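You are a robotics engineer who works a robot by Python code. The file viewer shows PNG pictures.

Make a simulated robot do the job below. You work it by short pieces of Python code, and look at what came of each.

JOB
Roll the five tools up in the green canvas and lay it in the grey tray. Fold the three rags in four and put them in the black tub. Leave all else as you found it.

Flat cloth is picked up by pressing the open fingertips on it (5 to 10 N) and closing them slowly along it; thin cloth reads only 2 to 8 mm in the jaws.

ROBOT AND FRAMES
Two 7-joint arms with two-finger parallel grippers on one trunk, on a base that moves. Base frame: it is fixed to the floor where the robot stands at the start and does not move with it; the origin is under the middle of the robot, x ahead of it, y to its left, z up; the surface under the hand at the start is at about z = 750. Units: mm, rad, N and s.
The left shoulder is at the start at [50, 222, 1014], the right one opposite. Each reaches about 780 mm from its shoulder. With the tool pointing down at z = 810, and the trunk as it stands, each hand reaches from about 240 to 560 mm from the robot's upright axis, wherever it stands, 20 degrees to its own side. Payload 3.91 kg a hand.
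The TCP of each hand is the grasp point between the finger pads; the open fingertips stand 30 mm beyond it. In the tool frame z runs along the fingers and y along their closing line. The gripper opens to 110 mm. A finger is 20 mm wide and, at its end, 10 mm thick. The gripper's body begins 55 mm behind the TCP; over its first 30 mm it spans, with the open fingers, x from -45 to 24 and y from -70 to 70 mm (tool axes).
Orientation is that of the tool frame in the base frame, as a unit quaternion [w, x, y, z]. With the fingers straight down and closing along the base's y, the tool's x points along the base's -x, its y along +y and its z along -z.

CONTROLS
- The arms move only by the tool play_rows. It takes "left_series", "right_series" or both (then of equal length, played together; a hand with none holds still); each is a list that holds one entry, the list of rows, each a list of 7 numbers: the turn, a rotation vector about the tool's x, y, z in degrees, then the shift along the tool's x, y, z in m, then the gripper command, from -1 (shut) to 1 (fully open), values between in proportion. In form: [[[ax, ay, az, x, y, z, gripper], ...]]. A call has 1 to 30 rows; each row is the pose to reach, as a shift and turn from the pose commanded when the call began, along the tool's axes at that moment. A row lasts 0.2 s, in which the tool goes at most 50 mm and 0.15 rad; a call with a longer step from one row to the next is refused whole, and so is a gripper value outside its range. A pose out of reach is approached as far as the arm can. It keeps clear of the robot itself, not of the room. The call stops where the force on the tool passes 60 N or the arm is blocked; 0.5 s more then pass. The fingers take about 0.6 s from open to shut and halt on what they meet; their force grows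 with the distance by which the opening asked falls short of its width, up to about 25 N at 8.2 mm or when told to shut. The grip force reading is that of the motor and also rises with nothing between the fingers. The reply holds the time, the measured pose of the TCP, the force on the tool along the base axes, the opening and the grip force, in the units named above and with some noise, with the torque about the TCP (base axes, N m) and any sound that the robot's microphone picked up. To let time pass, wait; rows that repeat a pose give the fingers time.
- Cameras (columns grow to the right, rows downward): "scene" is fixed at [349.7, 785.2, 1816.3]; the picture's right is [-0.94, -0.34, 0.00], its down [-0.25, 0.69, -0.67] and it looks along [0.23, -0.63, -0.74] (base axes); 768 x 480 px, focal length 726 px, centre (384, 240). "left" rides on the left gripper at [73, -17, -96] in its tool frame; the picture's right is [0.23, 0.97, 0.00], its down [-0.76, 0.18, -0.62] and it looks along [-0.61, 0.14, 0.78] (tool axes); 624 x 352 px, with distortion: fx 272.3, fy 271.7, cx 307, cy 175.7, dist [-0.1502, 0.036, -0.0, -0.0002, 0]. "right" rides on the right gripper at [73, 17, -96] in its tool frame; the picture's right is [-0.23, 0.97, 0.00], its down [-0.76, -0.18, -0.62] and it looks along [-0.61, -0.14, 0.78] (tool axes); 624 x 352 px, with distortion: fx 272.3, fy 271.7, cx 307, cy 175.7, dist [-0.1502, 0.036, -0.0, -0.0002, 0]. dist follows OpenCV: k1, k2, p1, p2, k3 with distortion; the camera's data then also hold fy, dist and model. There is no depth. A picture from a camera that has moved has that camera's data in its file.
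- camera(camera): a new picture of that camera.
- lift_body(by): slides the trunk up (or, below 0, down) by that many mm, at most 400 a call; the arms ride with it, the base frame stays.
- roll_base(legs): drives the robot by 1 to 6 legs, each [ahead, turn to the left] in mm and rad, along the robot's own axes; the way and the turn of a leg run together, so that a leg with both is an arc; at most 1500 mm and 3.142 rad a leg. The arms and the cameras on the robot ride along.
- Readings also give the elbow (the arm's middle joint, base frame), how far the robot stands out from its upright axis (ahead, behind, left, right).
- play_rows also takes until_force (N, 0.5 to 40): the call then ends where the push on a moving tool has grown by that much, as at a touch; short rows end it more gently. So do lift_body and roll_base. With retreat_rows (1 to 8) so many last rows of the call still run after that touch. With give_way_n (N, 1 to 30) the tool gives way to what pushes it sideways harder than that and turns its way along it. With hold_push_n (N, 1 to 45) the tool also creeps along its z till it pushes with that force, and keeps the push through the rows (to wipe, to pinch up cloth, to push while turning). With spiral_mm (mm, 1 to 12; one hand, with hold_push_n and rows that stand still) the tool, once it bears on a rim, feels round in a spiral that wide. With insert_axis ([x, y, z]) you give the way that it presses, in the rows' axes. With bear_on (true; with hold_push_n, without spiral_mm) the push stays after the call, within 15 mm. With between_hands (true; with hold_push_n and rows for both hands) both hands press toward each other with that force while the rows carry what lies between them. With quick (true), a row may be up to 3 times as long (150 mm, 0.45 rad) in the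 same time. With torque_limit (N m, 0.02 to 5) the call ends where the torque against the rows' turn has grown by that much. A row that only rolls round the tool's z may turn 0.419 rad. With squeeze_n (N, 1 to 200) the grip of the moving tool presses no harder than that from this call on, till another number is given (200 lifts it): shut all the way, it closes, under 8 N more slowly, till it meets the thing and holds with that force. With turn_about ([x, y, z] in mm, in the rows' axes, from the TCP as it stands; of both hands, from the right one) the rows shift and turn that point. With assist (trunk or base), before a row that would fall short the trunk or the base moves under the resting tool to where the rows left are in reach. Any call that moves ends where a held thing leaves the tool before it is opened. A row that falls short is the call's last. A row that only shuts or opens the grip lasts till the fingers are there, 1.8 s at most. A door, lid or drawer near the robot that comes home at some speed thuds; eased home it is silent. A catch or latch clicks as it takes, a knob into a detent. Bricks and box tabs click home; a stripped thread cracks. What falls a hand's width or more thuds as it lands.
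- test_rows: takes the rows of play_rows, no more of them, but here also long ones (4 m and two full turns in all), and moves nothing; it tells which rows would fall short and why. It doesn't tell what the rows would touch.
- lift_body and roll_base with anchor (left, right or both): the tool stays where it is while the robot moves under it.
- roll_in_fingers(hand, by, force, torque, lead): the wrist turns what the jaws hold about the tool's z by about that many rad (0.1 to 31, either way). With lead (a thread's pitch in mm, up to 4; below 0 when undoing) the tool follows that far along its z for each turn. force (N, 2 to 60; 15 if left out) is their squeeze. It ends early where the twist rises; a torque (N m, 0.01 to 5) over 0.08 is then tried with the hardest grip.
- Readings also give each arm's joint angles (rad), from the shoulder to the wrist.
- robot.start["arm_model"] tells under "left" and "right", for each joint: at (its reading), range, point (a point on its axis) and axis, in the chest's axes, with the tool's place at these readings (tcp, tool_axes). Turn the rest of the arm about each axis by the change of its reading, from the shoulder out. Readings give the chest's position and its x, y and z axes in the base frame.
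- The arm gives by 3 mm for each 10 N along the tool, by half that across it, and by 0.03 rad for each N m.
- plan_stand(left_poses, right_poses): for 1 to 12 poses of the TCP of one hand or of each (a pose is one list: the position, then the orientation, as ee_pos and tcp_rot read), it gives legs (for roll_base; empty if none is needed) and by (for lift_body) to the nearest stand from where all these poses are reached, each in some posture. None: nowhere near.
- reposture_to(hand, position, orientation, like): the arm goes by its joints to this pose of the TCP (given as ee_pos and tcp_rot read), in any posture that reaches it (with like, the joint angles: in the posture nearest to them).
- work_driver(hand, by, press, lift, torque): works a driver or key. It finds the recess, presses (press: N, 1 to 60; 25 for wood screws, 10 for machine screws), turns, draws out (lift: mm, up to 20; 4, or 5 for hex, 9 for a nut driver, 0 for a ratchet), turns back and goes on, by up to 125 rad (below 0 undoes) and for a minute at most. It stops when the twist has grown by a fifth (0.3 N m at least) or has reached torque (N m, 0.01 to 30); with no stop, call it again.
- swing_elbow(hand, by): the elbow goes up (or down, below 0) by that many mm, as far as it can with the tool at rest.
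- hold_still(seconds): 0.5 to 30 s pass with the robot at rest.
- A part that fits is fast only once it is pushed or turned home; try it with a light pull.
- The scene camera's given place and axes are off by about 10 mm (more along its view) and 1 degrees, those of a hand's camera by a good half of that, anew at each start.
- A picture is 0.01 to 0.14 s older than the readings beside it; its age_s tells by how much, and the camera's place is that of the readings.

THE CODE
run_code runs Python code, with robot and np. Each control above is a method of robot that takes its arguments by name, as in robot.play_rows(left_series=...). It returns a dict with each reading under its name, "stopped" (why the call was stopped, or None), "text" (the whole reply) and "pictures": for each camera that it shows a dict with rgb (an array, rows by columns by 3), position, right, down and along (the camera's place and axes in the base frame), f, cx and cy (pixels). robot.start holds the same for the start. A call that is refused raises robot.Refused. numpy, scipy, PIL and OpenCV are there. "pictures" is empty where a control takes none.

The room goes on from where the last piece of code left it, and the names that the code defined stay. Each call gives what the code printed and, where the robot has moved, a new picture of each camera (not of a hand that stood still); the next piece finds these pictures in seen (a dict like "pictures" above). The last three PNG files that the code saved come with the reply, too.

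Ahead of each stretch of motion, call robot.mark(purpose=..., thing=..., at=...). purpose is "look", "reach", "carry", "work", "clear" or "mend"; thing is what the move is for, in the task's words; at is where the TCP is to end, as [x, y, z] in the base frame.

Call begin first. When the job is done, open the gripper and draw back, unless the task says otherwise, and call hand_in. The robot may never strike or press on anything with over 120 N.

Request:
begin()

```text
The code runs in /workdir/runs/start0.
t: 0.0
left_ee_pos: [440.2, 198.6, 938.5]
left_tcp_rot: [0.0, -0.001, 1.0, -0.001]
left_contact_force: [0.0, 0.0, 0.0]
left_ft_torque: [0.0, 0.0, 0.0]
left_width: 110.0
left_finger_force: 0.0
left_joint angles: [1.915, 0.794, -1.648, 1.744, 1.838, -1.696, 0.958]
left_elbow: [260.0, 421.1, 1087.0]
right_ee_pos: [439.7, -152.7, 886.9]
right_tcp_rot: [0.0, 0.0, 1.0, 0.002]
right_contact_force: [0.0, 0.0, 0.0]
right_ft_torque: [0.0, 0.0, 0.0]
right_width: 110.0
right_finger_force: 0.0
right_joint angles: [1.667, 0.695, -1.487, 1.775, -1.466, 1.695, -2.051]
right_elbow: [290.0, -397.0, 1039.0]
trunk travel left (down, up): [-256.0, 227.0]
robot x, y, heading: [3.1, -1.3, -0.0]
stands out: [490.0, 290.0, 480.0, 460.0]
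chest position: [0.0, -0.0, 1013.8]
chest axes: [[1.0, 0.0, 0.0], [0.0, 1.0, 0.0], [0.0, 0.0, 1.0]]
at 0 s; pictures: scene, right, left
```

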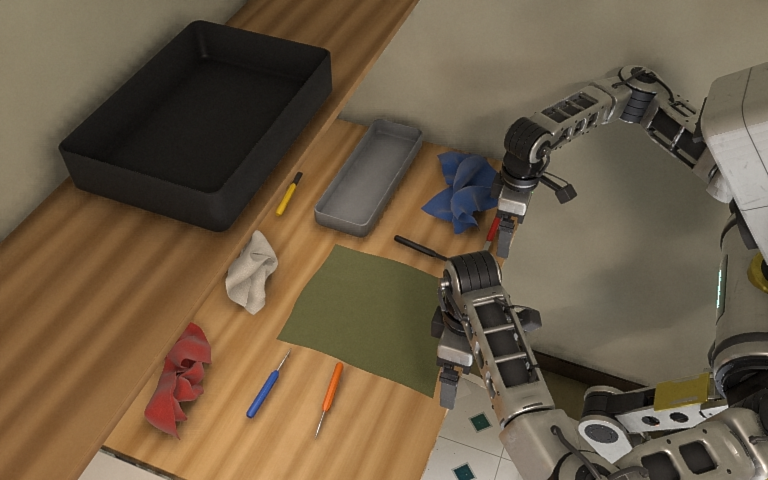

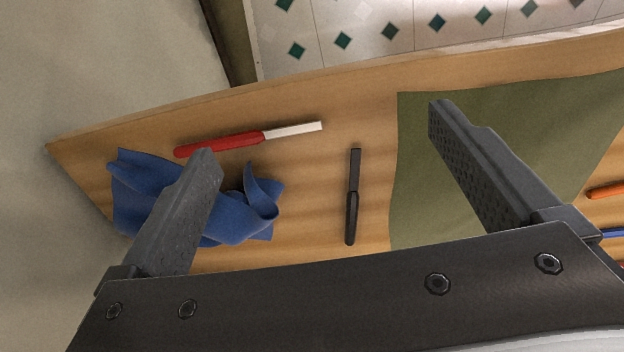

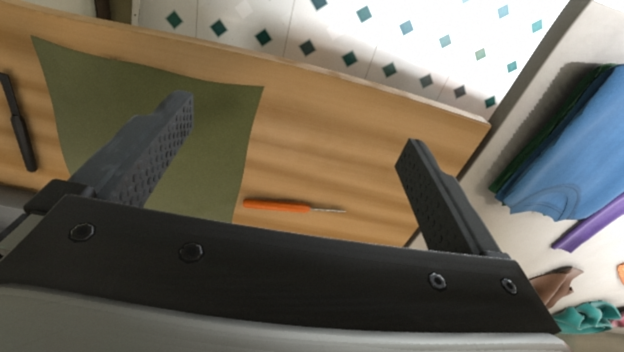

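```python
import numpy as np, cv2
from PIL import Image
st=robot.start
print(st.keys())
for k,p in st['pictures'].items():
    print(k,{a:(b if a!='rgb' else b.shape) for a,b in p.items()})
print(st['arm_model'])
def up(img,name,s=2,box=None):
    im=Image.fromarray(np.asarray(img).astype(np.uint8))
    if box: im=im.crop(box)
    im=im.resize((int(im.width*s),int(im.height*s)),Image.LANCZOS); im.save(name)
up(st['pictures']['scene']['rgb'],'a.png',3,(100,100,560,480))
up(st['pictures']['right']['rgb'],'b.png',2)
up(st['pictures']['left']['rgb'],'c.png',2)
print([m for m in dir(robot) if not m.startswith('_')])
```

```text
dict_keys(['stopped', 'text', 't', 'left_ee_pos', 'left_tcp_rot', 'left_contact_force', 'left_ft_torque', 'left_width', 'left_finger_force', 'left_joint angles', 'left_elbow', 'right_ee_pos', 'right_tcp_rot', 'right_contact_force', 'right_ft_torque', 'right_width', 'right_finger_force', 'right_joint angles', 'right_elbow', 'trunk travel left (down, up)', 'robot x, y, heading', 'stands out', 'chest position', 'chest axes', 'pictures', 'arm_model'])
scene {'position': array([ 349.7,  785.2, 1816.3]), 'right': array([-0.9397, -0.342 ,  0.    ]), 'down': array([-0.2525,  0.6939, -0.6744]), 'along': array([ 0.2306, -0.6337, -0.7384]), 'f': 725.6, 'cx': 384.0, 'cy': 240.0, 'age_s': 0.027, 'rgb': (480, 768, 3)}
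right {'position': array([ 366.6, -136.5,  983.6]), 'right': array([0.2284, 0.9736, 0.0021]), 'down': array([ 0.7609, -0.1798,  0.6236]), 'along': array([ 0.6074, -0.1408, -0.7817]), 'f': 272.3, 'cx': 307.0, 'cy': 175.7, 'fy': 271.7, 'dist': array([-0.1502,  0.036 , -0.    , -0.0002,  0.    ]), 'model': 'radial', 'age_s': 0.028, 'rgb': (352, 624, 3)}
left {'position': array([ 367.5,  181.9, 1034. ]), 'right': array([-0.2279,  0.9736, -0.0017]), 'down': array([0.7612, 0.1793, 0.6233]), 'along': array([ 0.6072,  0.1408, -0.782 ]), 'f': 272.3, 'cx': 307.0, 'cy': 175.7, 'fy': 271.7, 'dist': array([-0.1502,  0.036 , -0.    , -0.0002,  0.    ]), 'model': 'radial', 'age_s': 0.052, 'rgb': (352, 624, 3)}
{'left': {'at': [1.9141, 0.79465, -1.64689, 1.74341, 1.83801, -1.69559, 0.95749], 'range': [[-1.15192, 2.96706], [-0.40143, 2.56563], [-2.56563, 2.56563], [0.03491, 2.51327], [-2.86234, 2.86234], [-2.00713, 2.00713], [-3.00197, 3.00197]], 'point': [[50.0, 157.8, 0.0], [50.0, 222.2, 0.0], [108.9, 285.9, 21.1], [260.2, 420.6, 73.5], [328.3, 357.6, 90.3], [440.3, 198.8, 114.7], [440.3, 198.7, 59.7]], 'axis': [[0.0, -1.0, 0.0], [-0.3366, 0.0, 0.9417], [-0.6597, -0.7136, -0.2358], [0.2845, 0.0533, -0.9572], [-0.5719, 0.8107, -0.1249], [-0.8172, -0.5763, 0.001], [0.0005, 0.0009, 1.0]], 'slides': [False, False, False, False, False, False, False], 'tcp': [440.2, 198.6, -75.3], 'tool_axes': [[-1.0, -0.0009, 0.0005], [-0.0009, 1.0, -0.0009], [-0.0005, -0.0009, -1.0]]}, 'right': {'at': [1.66679, 0.69394, -1.48737, 1.775, -1.46695, 1.69489, -2.04989], 'range': [[-1.15192, 2.96706], [-0.40143, 2.56563], [-2.56563, 2.56563], [0.03491, 2.51327], [-2.86234, 2.86234], [-2.00713, 2.00713], [-3.00197, 3.00197]], 'point': [[50.0, -157.8, 0.0], [50.0, -222.2, 0.0], [118.3, -279.3, 6.6], [290.3, -397.2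, 24.8], [350.0, -325.6, 38.5], [439.8, -153.3, 63.1], [439.7, -153.1, 8.1]], 'axis': [[0.0, -1.0, 0.0], [0.0958, 0.0, -0.9954], [0.7652, -0.6395, 0.0737], [-0.1485, -0.0641, 0.9868], [0.4582, 0.8798, 0.1261], [-0.887, 0.4618, 0.0016], [-0.0003, 0.0028, -1.0]], 'slides': [False, False, False, False, False, False, False], 'tcp': [439.7, -152.7, -126.9], 'tool_axes': [[-1.0, 0.0008, 0.0003], [0.0008, 1.0, 0.0028], [-0.0003, 0.0028, -1.0]]}}
['Refused', 'start']
at 0 s; pictures: a.png, b.png, c.png
```

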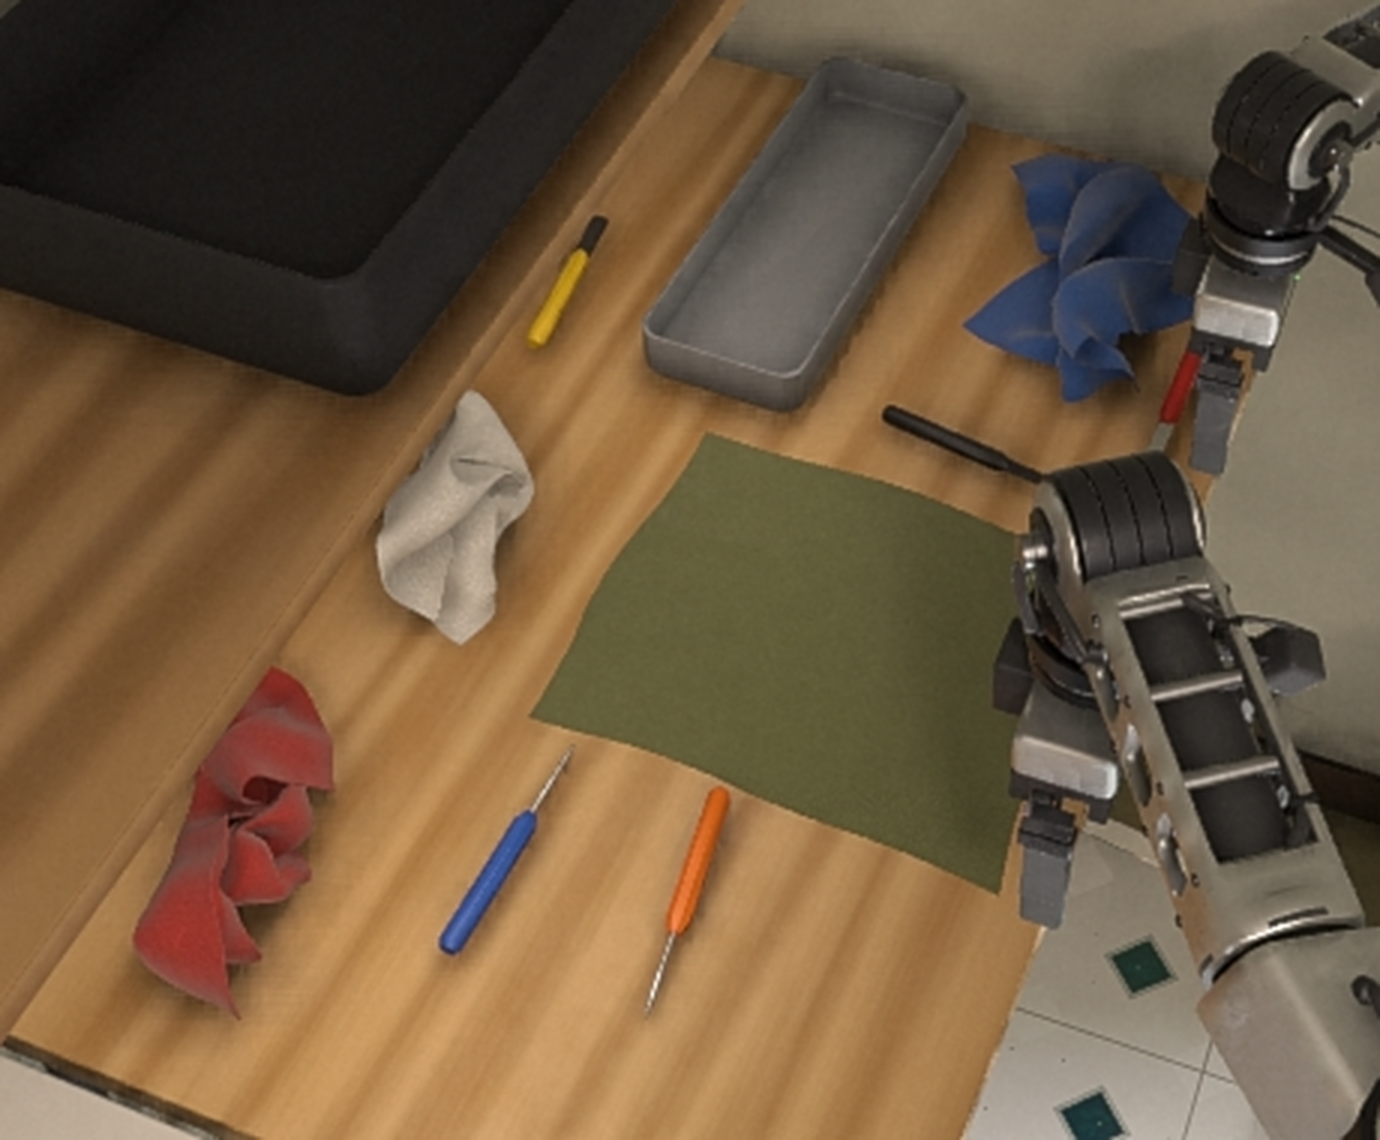

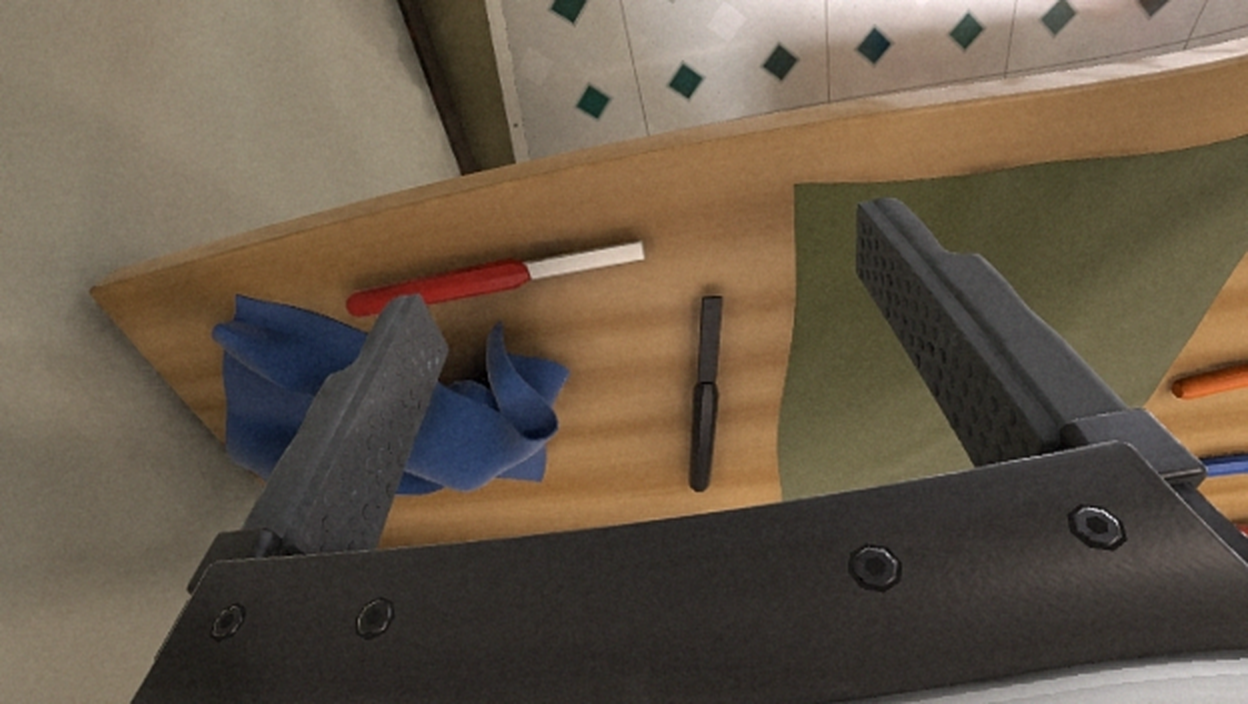

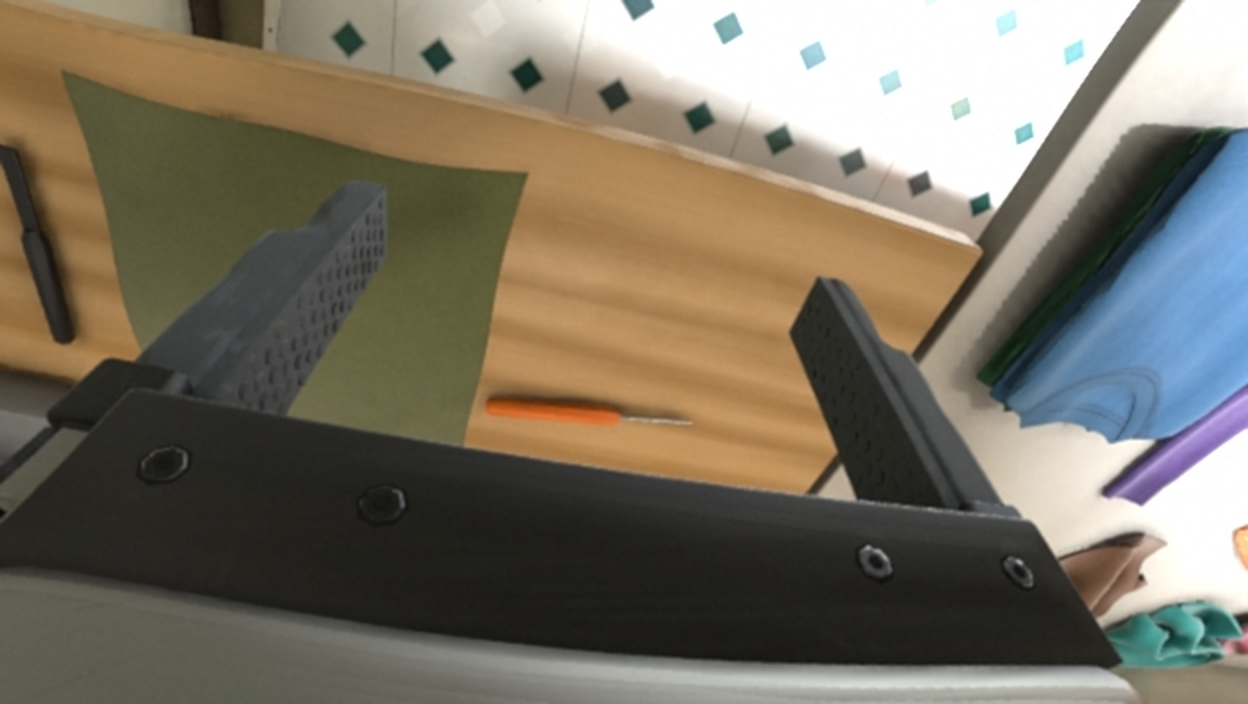

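```python
import time
from scipy.spatial.transform import Rotation as Rot
from scipy.optimize import least_squares
from PIL import ImageDraw
def ray(p,u,v):
    if 'dist' in p and p['dist'] is not None:
        K=np.array([[p['f'],0,p['cx']],[0,p.get('fy',p['f']),p['cy']],[0,0,1.]])
        xy=cv2.undistortPointsIter(np.array([[[u,v]]],float),K,np.array(p['dist'],float),None,None,(3,100,1e-9))[0,0]
    else: xy=np.array([(u-p['cx'])/p['f'],(v-p['cy'])/p['f']])
    d=xy[0]*np.array(p['right'])+xy[1]*np.array(p['down'])+np.array(p['along'])
    return np.array(p['position'],float),d/np.linalg.norm(d)
def bp(p,u,v,z=750):
    o,d=ray(p,u,v); return o+d*(z-o[2])/d[2]
def proj(p,P):
    P=np.asarray(P,float); D=P-np.array(p['position'])
    x=D@np.array(p['right']);y=D@np.array(p['down']);z=D@np.array(p['along'])
    z=np.where(z<1,np.nan,z)
    x=x/z;y=y/z
    if 'dist' in p and p['dist'] is not None:
        k1,k2,p1,p2,k3=p['dist']; r2=x*x+y*y; g=1+k1*r2+k2*r2*r2+k3*r2**3
        x,y=x*g+2*p1*x*y+p2*(r2+2*x*x),y*g+p1*(r2+2*y*y)+2*p2*x*y
    return np.stack([p['cx']+p['f']*x,p['cy']+p.get('fy',p['f'])*y],-1)
def tri(*obs):
    A=np.zeros((3,3));b=np.zeros(3);rs=[]
    for p,u,v in obs:
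        o,d=ray(p,u,v);M=np.eye(3)-np.outer(d,d);A+=M;b+=M@o;rs.append((o,M))
    X=np.linalg.solve(A,b); return X.round(1),[round(np.linalg.norm(M@(X-o)),1) for o,M in rs]
def ortho(p,name=None,z=750,xr=(300,1050),yr=(-650,650),s=1.0,grid=50,marks=()):
    # picture: up = +x, left = +y
    H=int((xr[1]-xr[0])*s);W=int((yr[1]-yr[0])*s)
    X=xr[1]-(np.arange(H)+.5)/s;Y=yr[1]-(np.arange(W)+.5)/s
    YY,XX=np.meshgrid(Y,X);uv=proj(p,np.stack([XX,YY,np.full_like(XX,z)],-1)).astype(np.float32)
    uv=np.nan_to_num(uv,nan=-10)
    im=cv2.remap(np.asarray(p['rgb']).astype(np.uint8),uv[...,0],uv[...,1],cv2.INTER_CUBIC)
    raw=im.copy()
    if name:
        I=Image.fromarray(im);d=ImageDraw.Draw(I,'RGBA')
        if grid:
            for x in range(int(np.ceil(xr[0]/grid))*grid,int(xr[1]),grid):
                r=(xr[1]-x)*s;d.line([(0,r),(W,r)],fill=(255,255,255,55));d.text((2,r-10),str(x),fill=(255,255,0,255))
            for y in range(int(np.ceil(yr[0]/grid))*grid,int(yr[1]),grid):
                c=(yr[1]-y)*s;d.line([(c,0),(c,H)],fill=(255,255,255,55));d.text((c+2,2),str(y),fill=(255,255,0,255))
        for m in marks:
            r=(xr[1]-m[0])*s;c=(yr[1]-m[1])*s;d.ellipse([c-3,r-3,c+3,r+3],outline=(255,0,255,255))
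        I.save(name)
    return raw
P0=st['pictures']
ortho(P0['scene'],'a.png');ortho(P0['right'],'b.png');ortho(P0['left'],'c.png')
```

```text
at 0 s; pictures: a.png, b.png, c.png
```

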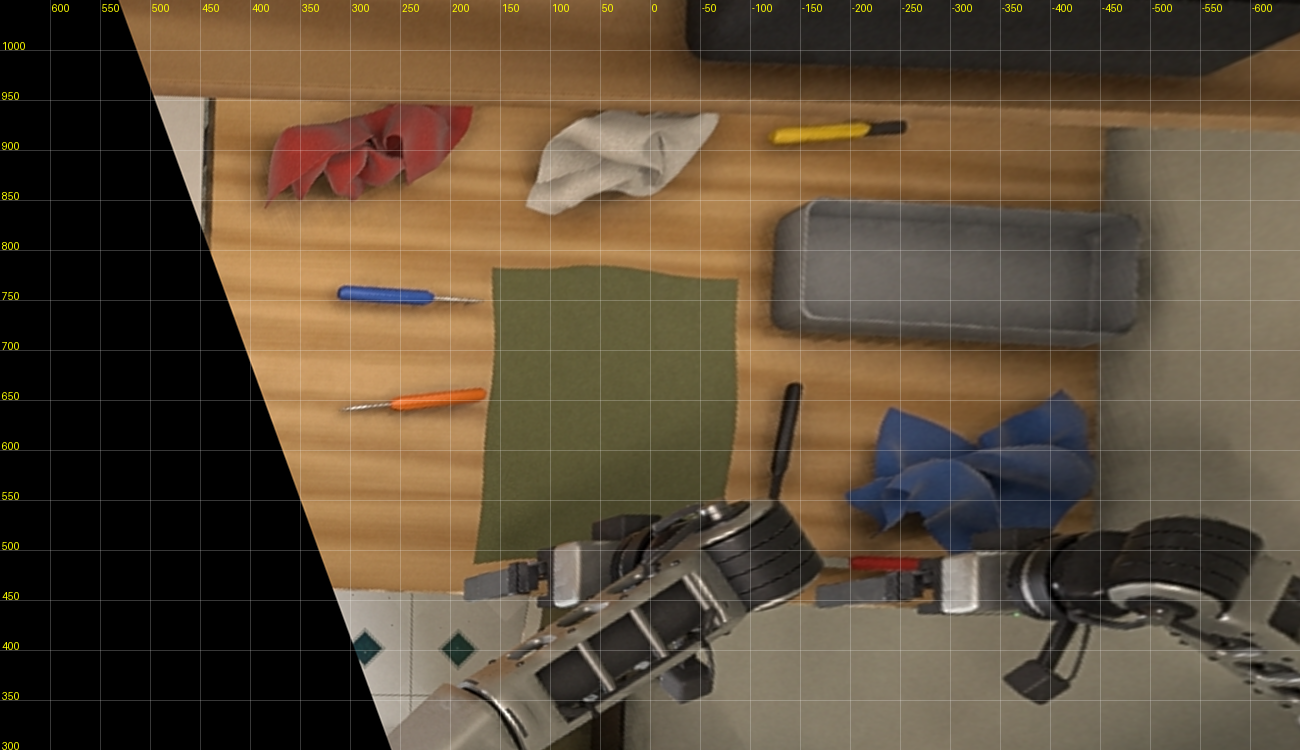

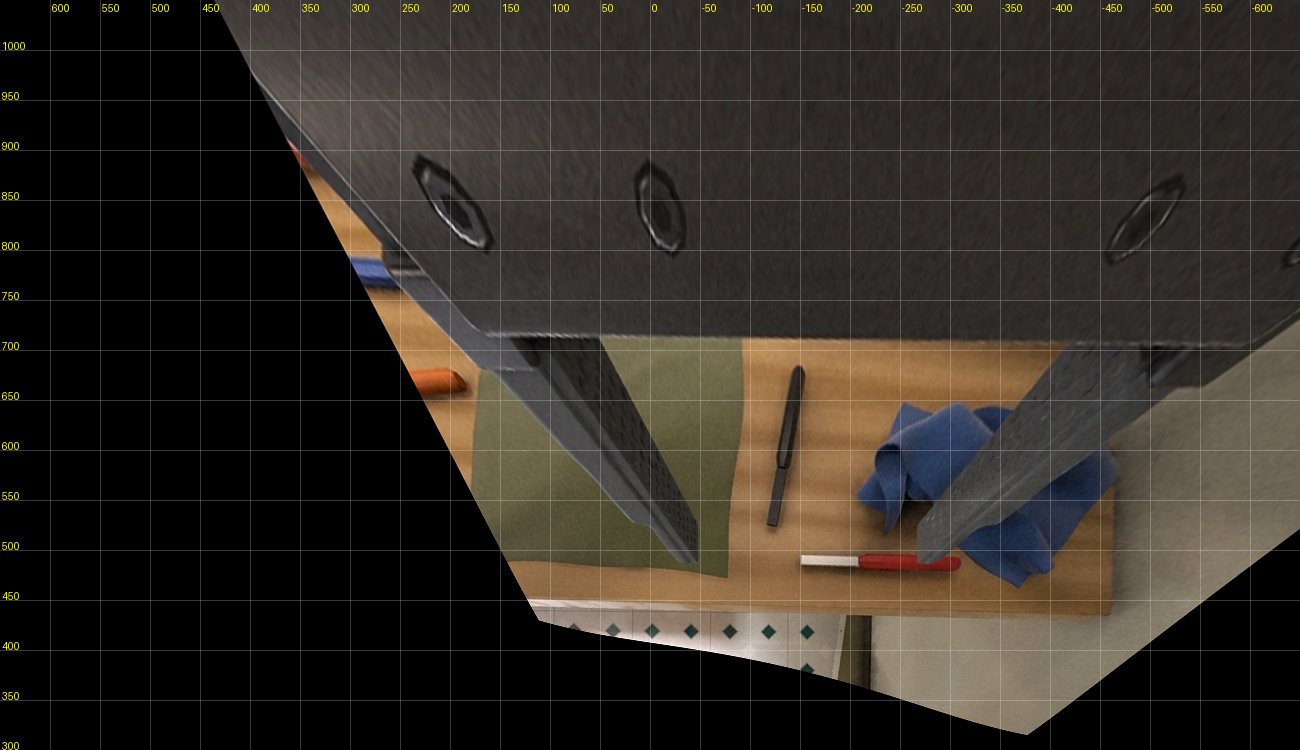

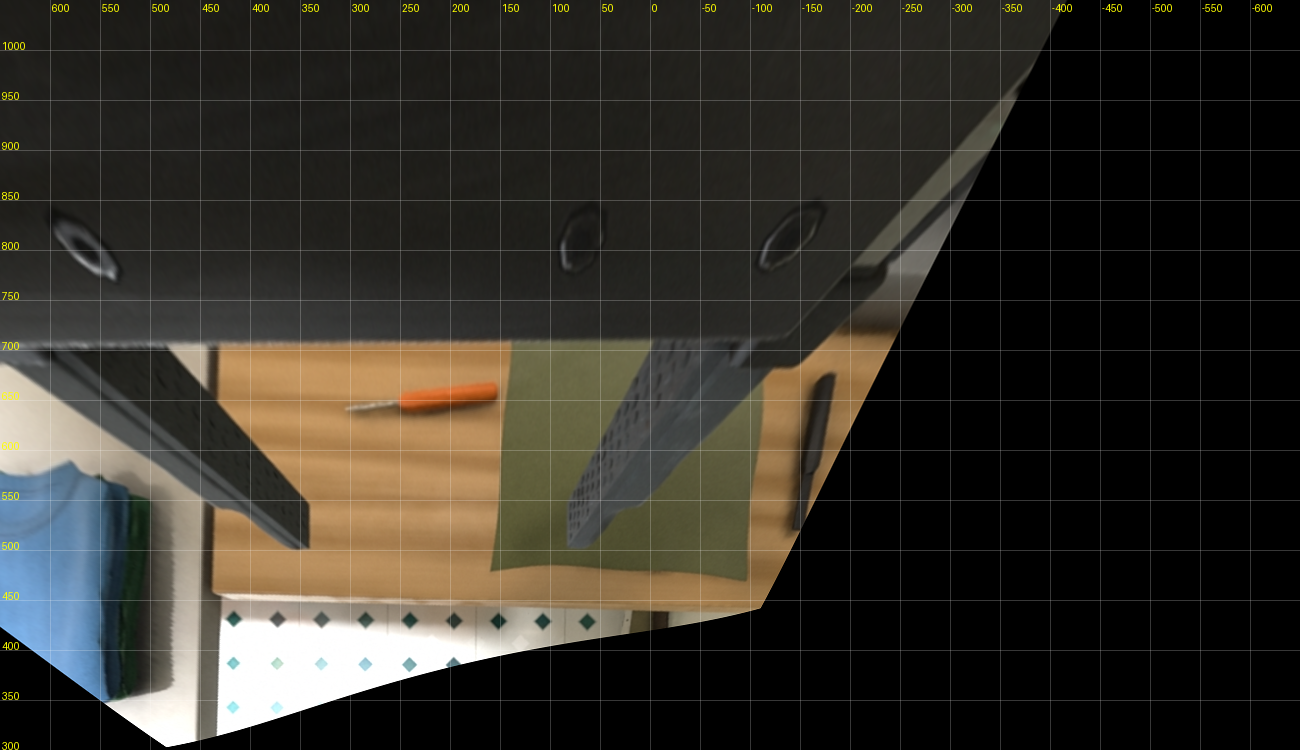

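```python
r=robot.camera(camera='scene'); S=r['pictures']['scene']
acc=[S['rgb'].astype(float)]
for i in range(7): acc.append(robot.camera(camera='scene')['pictures']['scene']['rgb'].astype(float))
S0=dict(S); S0['rgb']=np.mean(acc,0)
g=(S0['rgb']/255)**0.6*255
up(g,'a.png',2)
up(g,'b.png',4,(500,30,768,300))
up(g,'c.png',4,(480,260,768,480))
for nm,uv in [('base1',(545,372)),('base2',(620,392))]:
    print(nm,bp(S,*uv,z=0).round())
for z in (950,1000,1050,1100,1150,1200):
    print(z,[bp(S,*uv,z=z).round()[:2].tolist() for uv in [(415,0),(65,478),(250,0),(0,240),(222,231),(75,188)]])
```

```text
base1 [ 299. -445.    0.]
base2 [  86. -453.    0.]
950 [[810.0, -690.0], [856.0, 554.0], [1169.0, -560.0], [1204.0, 254.0], [876.0, 114.0], [1164.0, 110.0]]
1000 [[784.0, -605.0], [827.0, 568.0], [1122.0, -482.0], [1154.0, 285.0], [846.0, 152.0], [1117.0, 149.0]]
1050 [[757.0, -520.0], [798.0, 581.0], [1075.0, -404.0], [1105.0, 315.0], [815.0, 191.0], [1070.0, 188.0]]
1100 [[731.0, -435.0], [768.0, 594.0], [1028.0, -327.0], [1056.0, 346.0], [785.0, 230.0], [1023.0, 227.0]]
1150 [[704.0, -350.0], [739.0, 608.0], [980.0, -249.0], [1007.0, 377.0], [755.0, 269.0], [976.0, 266.0]]
1200 [[677.0, -265.0], [710.0, 621.0], [933.0, -172.0], [957.0, 407.0], [724.0, 307.0], [929.0, 305.0]]
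at 0 s; pictures: a.png, b.png, c.png
```

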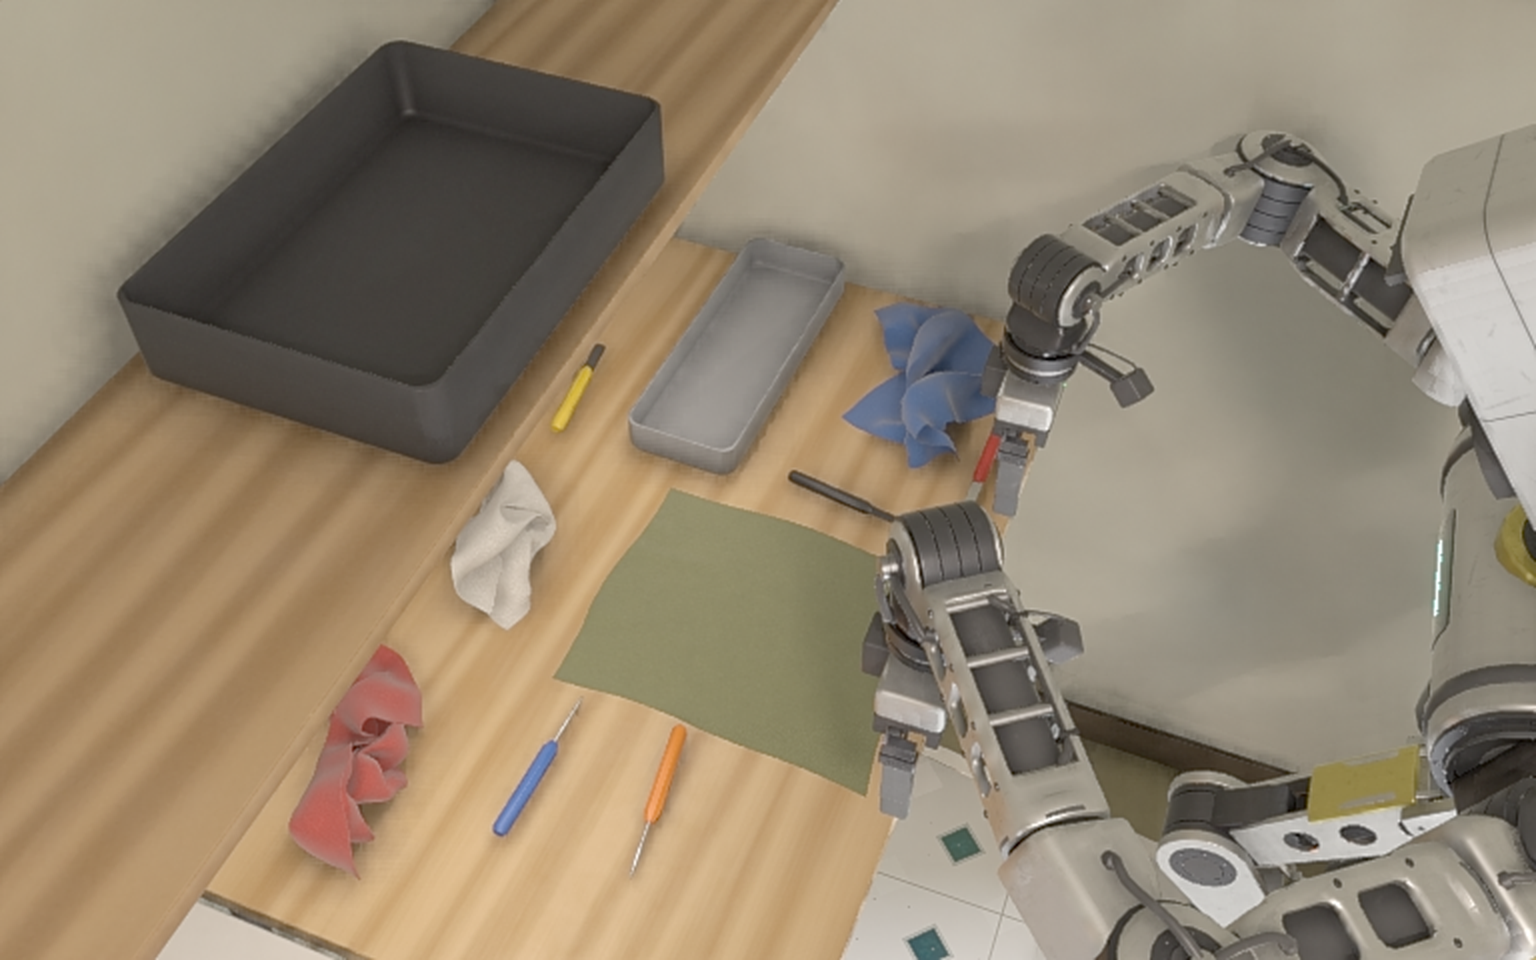

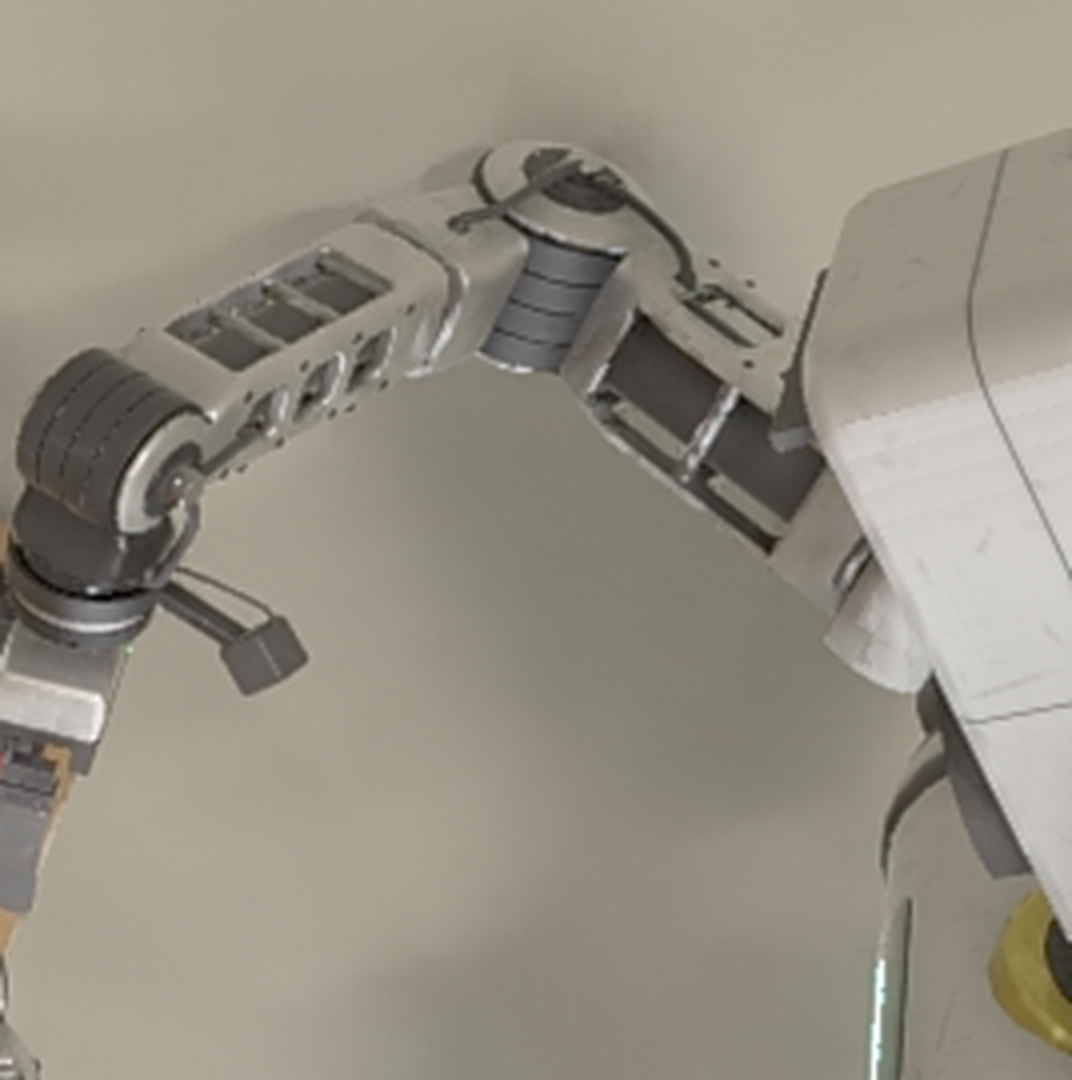

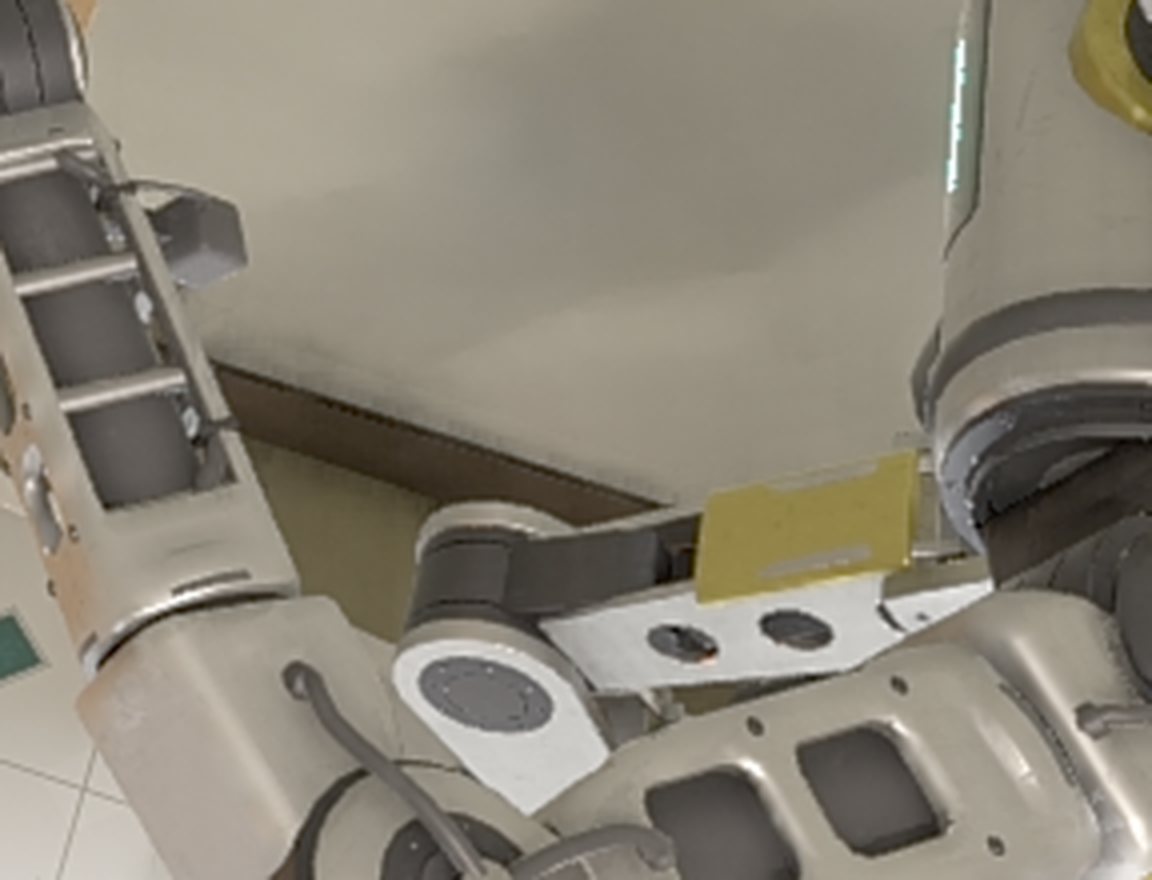

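```python
def snap(cam,n=4):
    ps=[robot.camera(camera=cam)['pictures'][cam] for i in range(n)]
    p=dict(ps[-1]);p['rgb']=np.mean([q['rgb'].astype(float) for q in ps],0);return p
L0=snap('left',6);R0=snap('right',6)
def crops(p,pts,name,w=16,s=8,gam=0.8,cols=6):
    tiles=[]
    img=((np.asarray(p['rgb'])/255.)**gam*255).astype(np.uint8)
    for i,(u,v) in enumerate(pts):
        M=np.array([[1/s,0,u-w+0.0],[0,1/s,v-w+0.0]])
        t=cv2.warpAffine(img,M,(2*w*s,2*w*s),flags=cv2.INTER_CUBIC|cv2.WARP_INVERSE_MAP)
        c=w*s
        cv2.line(t,(c-25,c),(c-6,c),(255,0,255),1);cv2.line(t,(c+6,c),(c+25,c),(255,0,255),1);cv2.line(t,(c,c-25),(c,c-6),(255,0,255),1);cv2.line(t,(c,c+6),(c,c+25),(255,0,255),1)
        cv2.putText(t,f'{i}:{u:.1f},{v:.1f}',(2,14),0,0.5,(255,255,0),1);tiles.append(t)
    while len(tiles)%cols: tiles.append(np.zeros_like(tiles[0]))
    Image.fromarray(np.vstack([np.hstack(tiles[i:i+cols]) for i in range(0,len(tiles),cols)])).save(name)
crops(S0,[(432.5,397),(340,363),(315.5,438),(395,237),(486,240),(277,338.5),(336,244.5),(421,209),(438,153),(324,410)],'a.png',cols=5)
crops(R0,[(397,92),(350,245),(355,148),(321,126),(263,136),(173,153),(45,145),(586,194),(430,102),(446,99),(195,150),(210,148)],'b.png')
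crops(L0,[(263,86),(32,35),(243,203),(346,211),(310,209),(33,171),(3,73),(490,124),(193,94),(175,91),(409,139),(396,165)],'c.png')
```

```text
at 0 s; pictures: a.png, b.png, c.png
```

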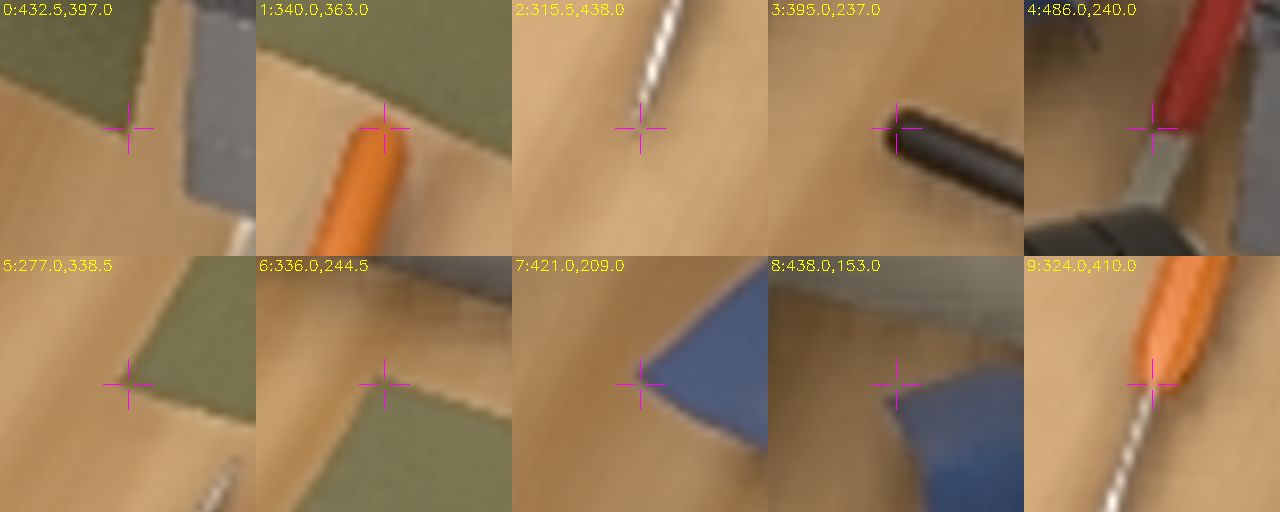

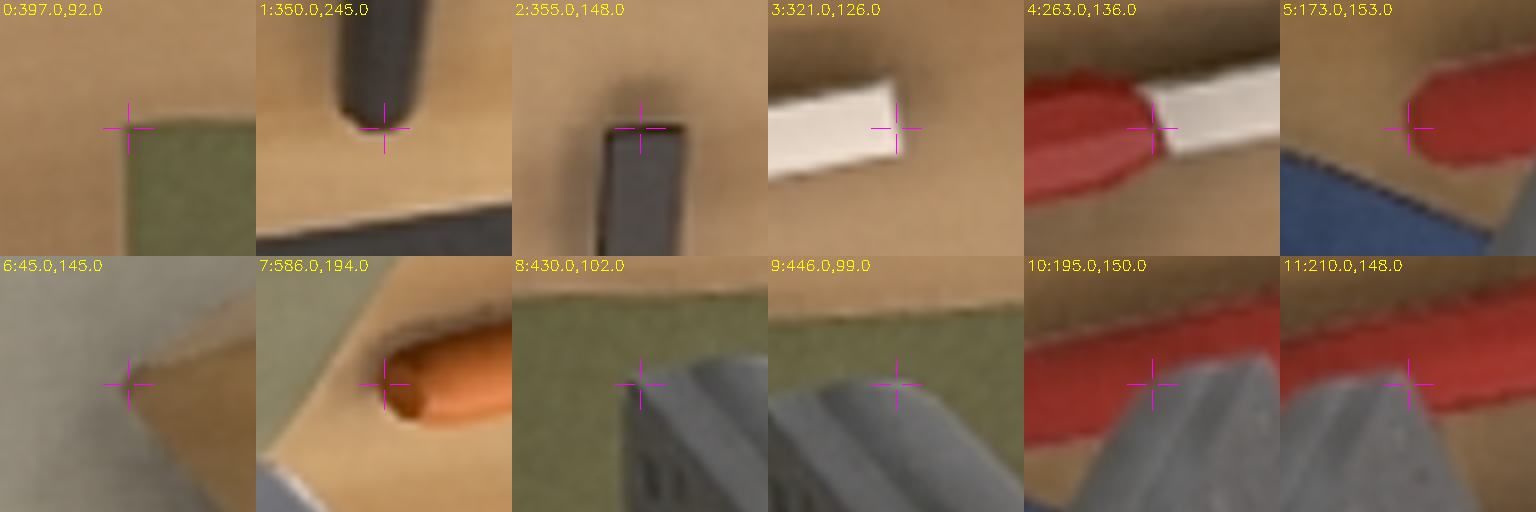

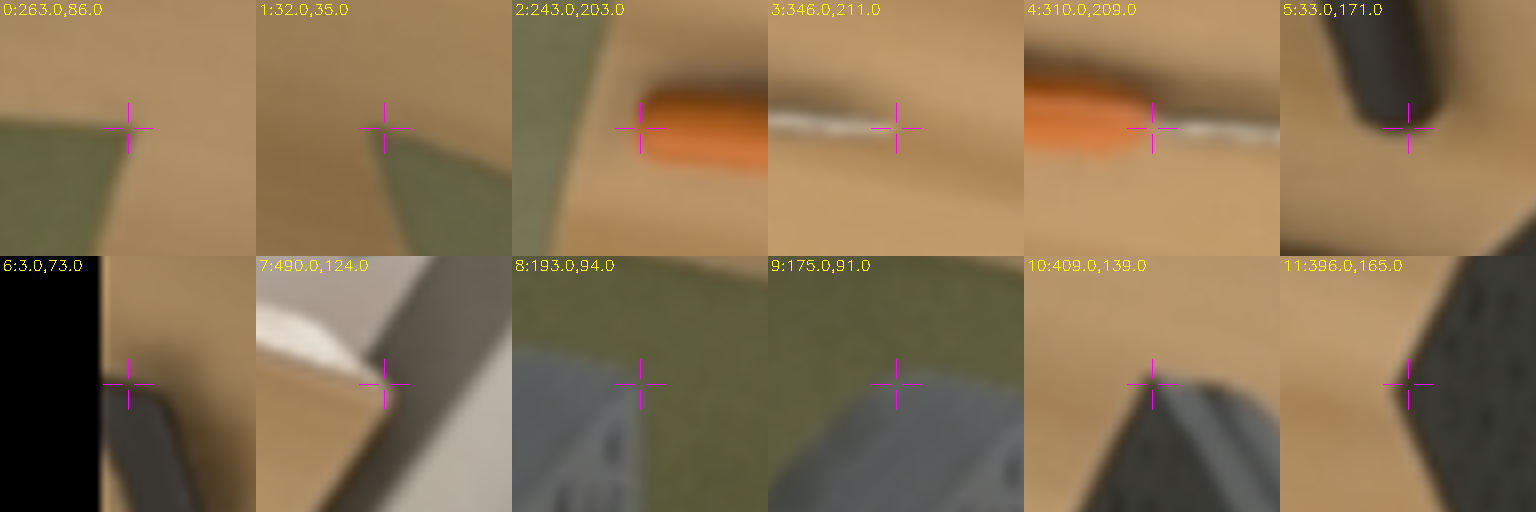

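```python
def q2R(q): return Rot.from_quat([q[1],q[2],q[3],q[0]]).as_matrix()
def R2q(R): q=Rot.from_matrix(R).as_quat(); return [q[3],q[0],q[1],q[2]]
CAL={k:np.zeros(6) for k in('scene','left','right')}
def corr(p,c):
    A=np.array([p['right'],p['down'],p['along']]).T
    U,_,Vt=np.linalg.svd(A);A=U@Vt
    A2=A@Rot.from_rotvec(c[3:]).as_matrix()
    q=dict(p);q['position']=np.array(p['position'])+A@c[:3];q['right'],q['down'],q['along']=A2.T;return q
def toolpt(h,r,pt): return np.array(r[h+'_ee_pos'])+q2R(r[h+'_tcp_rot'])@np.array(pt,float)
for h,p in(('left',L0),('right',R0)):
    print(h,[proj(p,toolpt(h,st,t)).round(1).tolist() for t in[(10,-55,30),(-10,-55,30),(10,55,30),(-10,55,30)]])
VIEWS={'S0':('scene',S0),'L0':('left',L0),'R0':('right',R0)}
# name:(height over bench or None,{view:uv})
PTS={'cNL':(1,{'S0':(432.5,398),'L0':(264,86)}),
'cNR':(1,{'R0':(396.5,91.5),'L0':(30,34.5)}),
'oEnd':(7,{'S0':(339.7,362.5),'L0':(243,203),'R0':(587,194)}),
'oTip':(3,{'S0':(315.5,437.5),'L0':(346,211)}),
'oNeck':(6,{'S0':(324,410.5),'L0':(310,208.7)}),
'bEnd':(7,{'S0':(394.3,237.3),'R0':(349.3,244.7),'L0':(32,171)}),
'bTip':(3,{'R0':(355.5,148),'L0':(3,73)}),
'rNeck':(6,{'S0':(488.3,240.5),'R0':(263.5,135)}),
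}
KNOWN=[]
for h,v,uvs in(('left','L0',[(192.7,93.5),(192.7,127),(409,137.7),(394.3,165.5)]),('right','R0',[(209.5,146.5),(223.5,175),(428.3,101.7),(428.3,136)])):
    for t,uv in zip([(10,-55,30),(-10,-55,30),(10,55,30),(-10,55,30)],uvs): KNOWN.append((v,toolpt(h,st,t),uv,2.0))
def bundle(zprior=(750,20),show=True):
    names=list(PTS);x0=[np.zeros(18),[zprior[0]]]
    for n in names:
        h,ob=PTS[n]
        if h is None: x0.append(tri(*[(VIEWS[v][1],*uv) for v,uv in ob.items()])[0])
        else: v=list(ob)[0];x0.append(bp(VIEWS[v][1],*ob[v],zprior[0]+h))
    x0=np.concatenate(x0)
    def res(x,det=False):
        C=dict(zip(('scene','left','right'),x[:18].reshape(3,6)));zt=x[18];out=[];D={}
        V={v:corr(p,C[c]) for v,(c,p) in VIEWS.items()}
        out+=list(C['scene']/np.array([7,7,12,.012,.012,.012]))
        for h in('left','right'): out+=list(C[h]/np.array([3.5,3.5,5,.008,.008,.008]))
        out.append((zt-zprior[0])/zprior[1])
        for i,n in enumerate(names):
            X=x[19+3*i:22+3*i];h,ob=PTS[n]
            if h is not None: out.append((X[2]-zt-h)/1.5)
            for v,uv in ob.items():
                e=proj(V[v],X)-uv;out+=list(e/0.8);D[n+v]=e.round(1).tolist()
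        for j,(v,X,uv,sg) in enumerate(KNOWN):
            e=proj(V[v],X)-uv;out+=list(e/sg);D['k%d'%j+v]=e.round(1).tolist()
        return D if det else np.nan_to_num(np.array(out),nan=100)
    s=least_squares(res,x0,loss='soft_l1',f_scale=2)
    for k,c in zip(('scene','left','right'),s.x[:18].reshape(3,6)): CAL[k]=c;print(k,c[:3].round(1),np.degrees(c[3:]).round(2))
    print('zt',s.x[18])
    XP={n:s.x[19+3*i:22+3*i].round(1) for i,n in enumerate(names)}
    if show: print(res(s.x,True));print(XP)
    return s.x[18],XP
ZT,XP=bundle()
```

```text
left [[203.4, 100.9], [203.0, 135.0], [408.2, 143.4], [393.5, 171.4]]
right [[207.6, 142.7], [222.2, 170.4], [410.9, 100.3], [411.4, 134.1]]
scene [ 2.1 -1.1 -5.5] [ 0.37  0.22 -0.27]
left [2.  2.9 7.8] [0.28 0.07 0.3 ]
right [-4.5 -3.   9.5] [-0.1  -0.02  0.16]
zt 752.0719724278144
{'cNLS0': [0.1, -0.5], 'cNLL0': [0.3, 0.0], 'cNRR0': [0.3, 0.0], 'cNRL0': [-0.3, 0.1], 'oEndS0': [0.4, 0.1], 'oEndL0': [0.0, 0.2], 'oEndR0': [-0.0, 0.2], 'oTipS0': [-0.3, 0.7], 'oTipL0': [-0.6, -0.4], 'oNeckS0': [0.0, -0.3], 'oNeckL0': [0.2, -0.0], 'bEndS0': [-0.1, -0.5], 'bEndR0': [0.2, -0.0], 'bEndL0': [0.0, -0.2], 'bTipR0': [-0.2, 0.0], 'bTipL0': [0.3, -0.1], 'rNeckS0': [-0.1, 0.5], 'rNeckR0': [-0.1, 0.1], 'k0L0': [-0.0, -0.9], 'k1L0': [0.4, 2.1], 'k2L0': [0.2, -0.8], 'k3L0': [-0.3, 1.3], 'k4R0': [-0.1, -0.6], 'k5R0': [1.4, 0.2], 'k6R0': [-0.6, -1.2], 'k7R0': [-1.4, 0.4]}
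{'cNL': array([480.3, 164.9, 752.6]), 'cNR': array([470.1, -85.4, 751.7]), 'oEnd': array([649.9, 158.4, 758.5]), 'oTip': array([633.5, 302.4, 756.7]), 'oNeck': array([639.7, 252.2, 757.8]), 'bEnd': array([ 661.4, -153.7,  758.9]), 'bTip': array([ 516.9, -128.6,  756.1]), 'rNeck': array([ 481.8, -208.6,  758.4])}
at 0 s; pictures: none, as the robot has not moved
```

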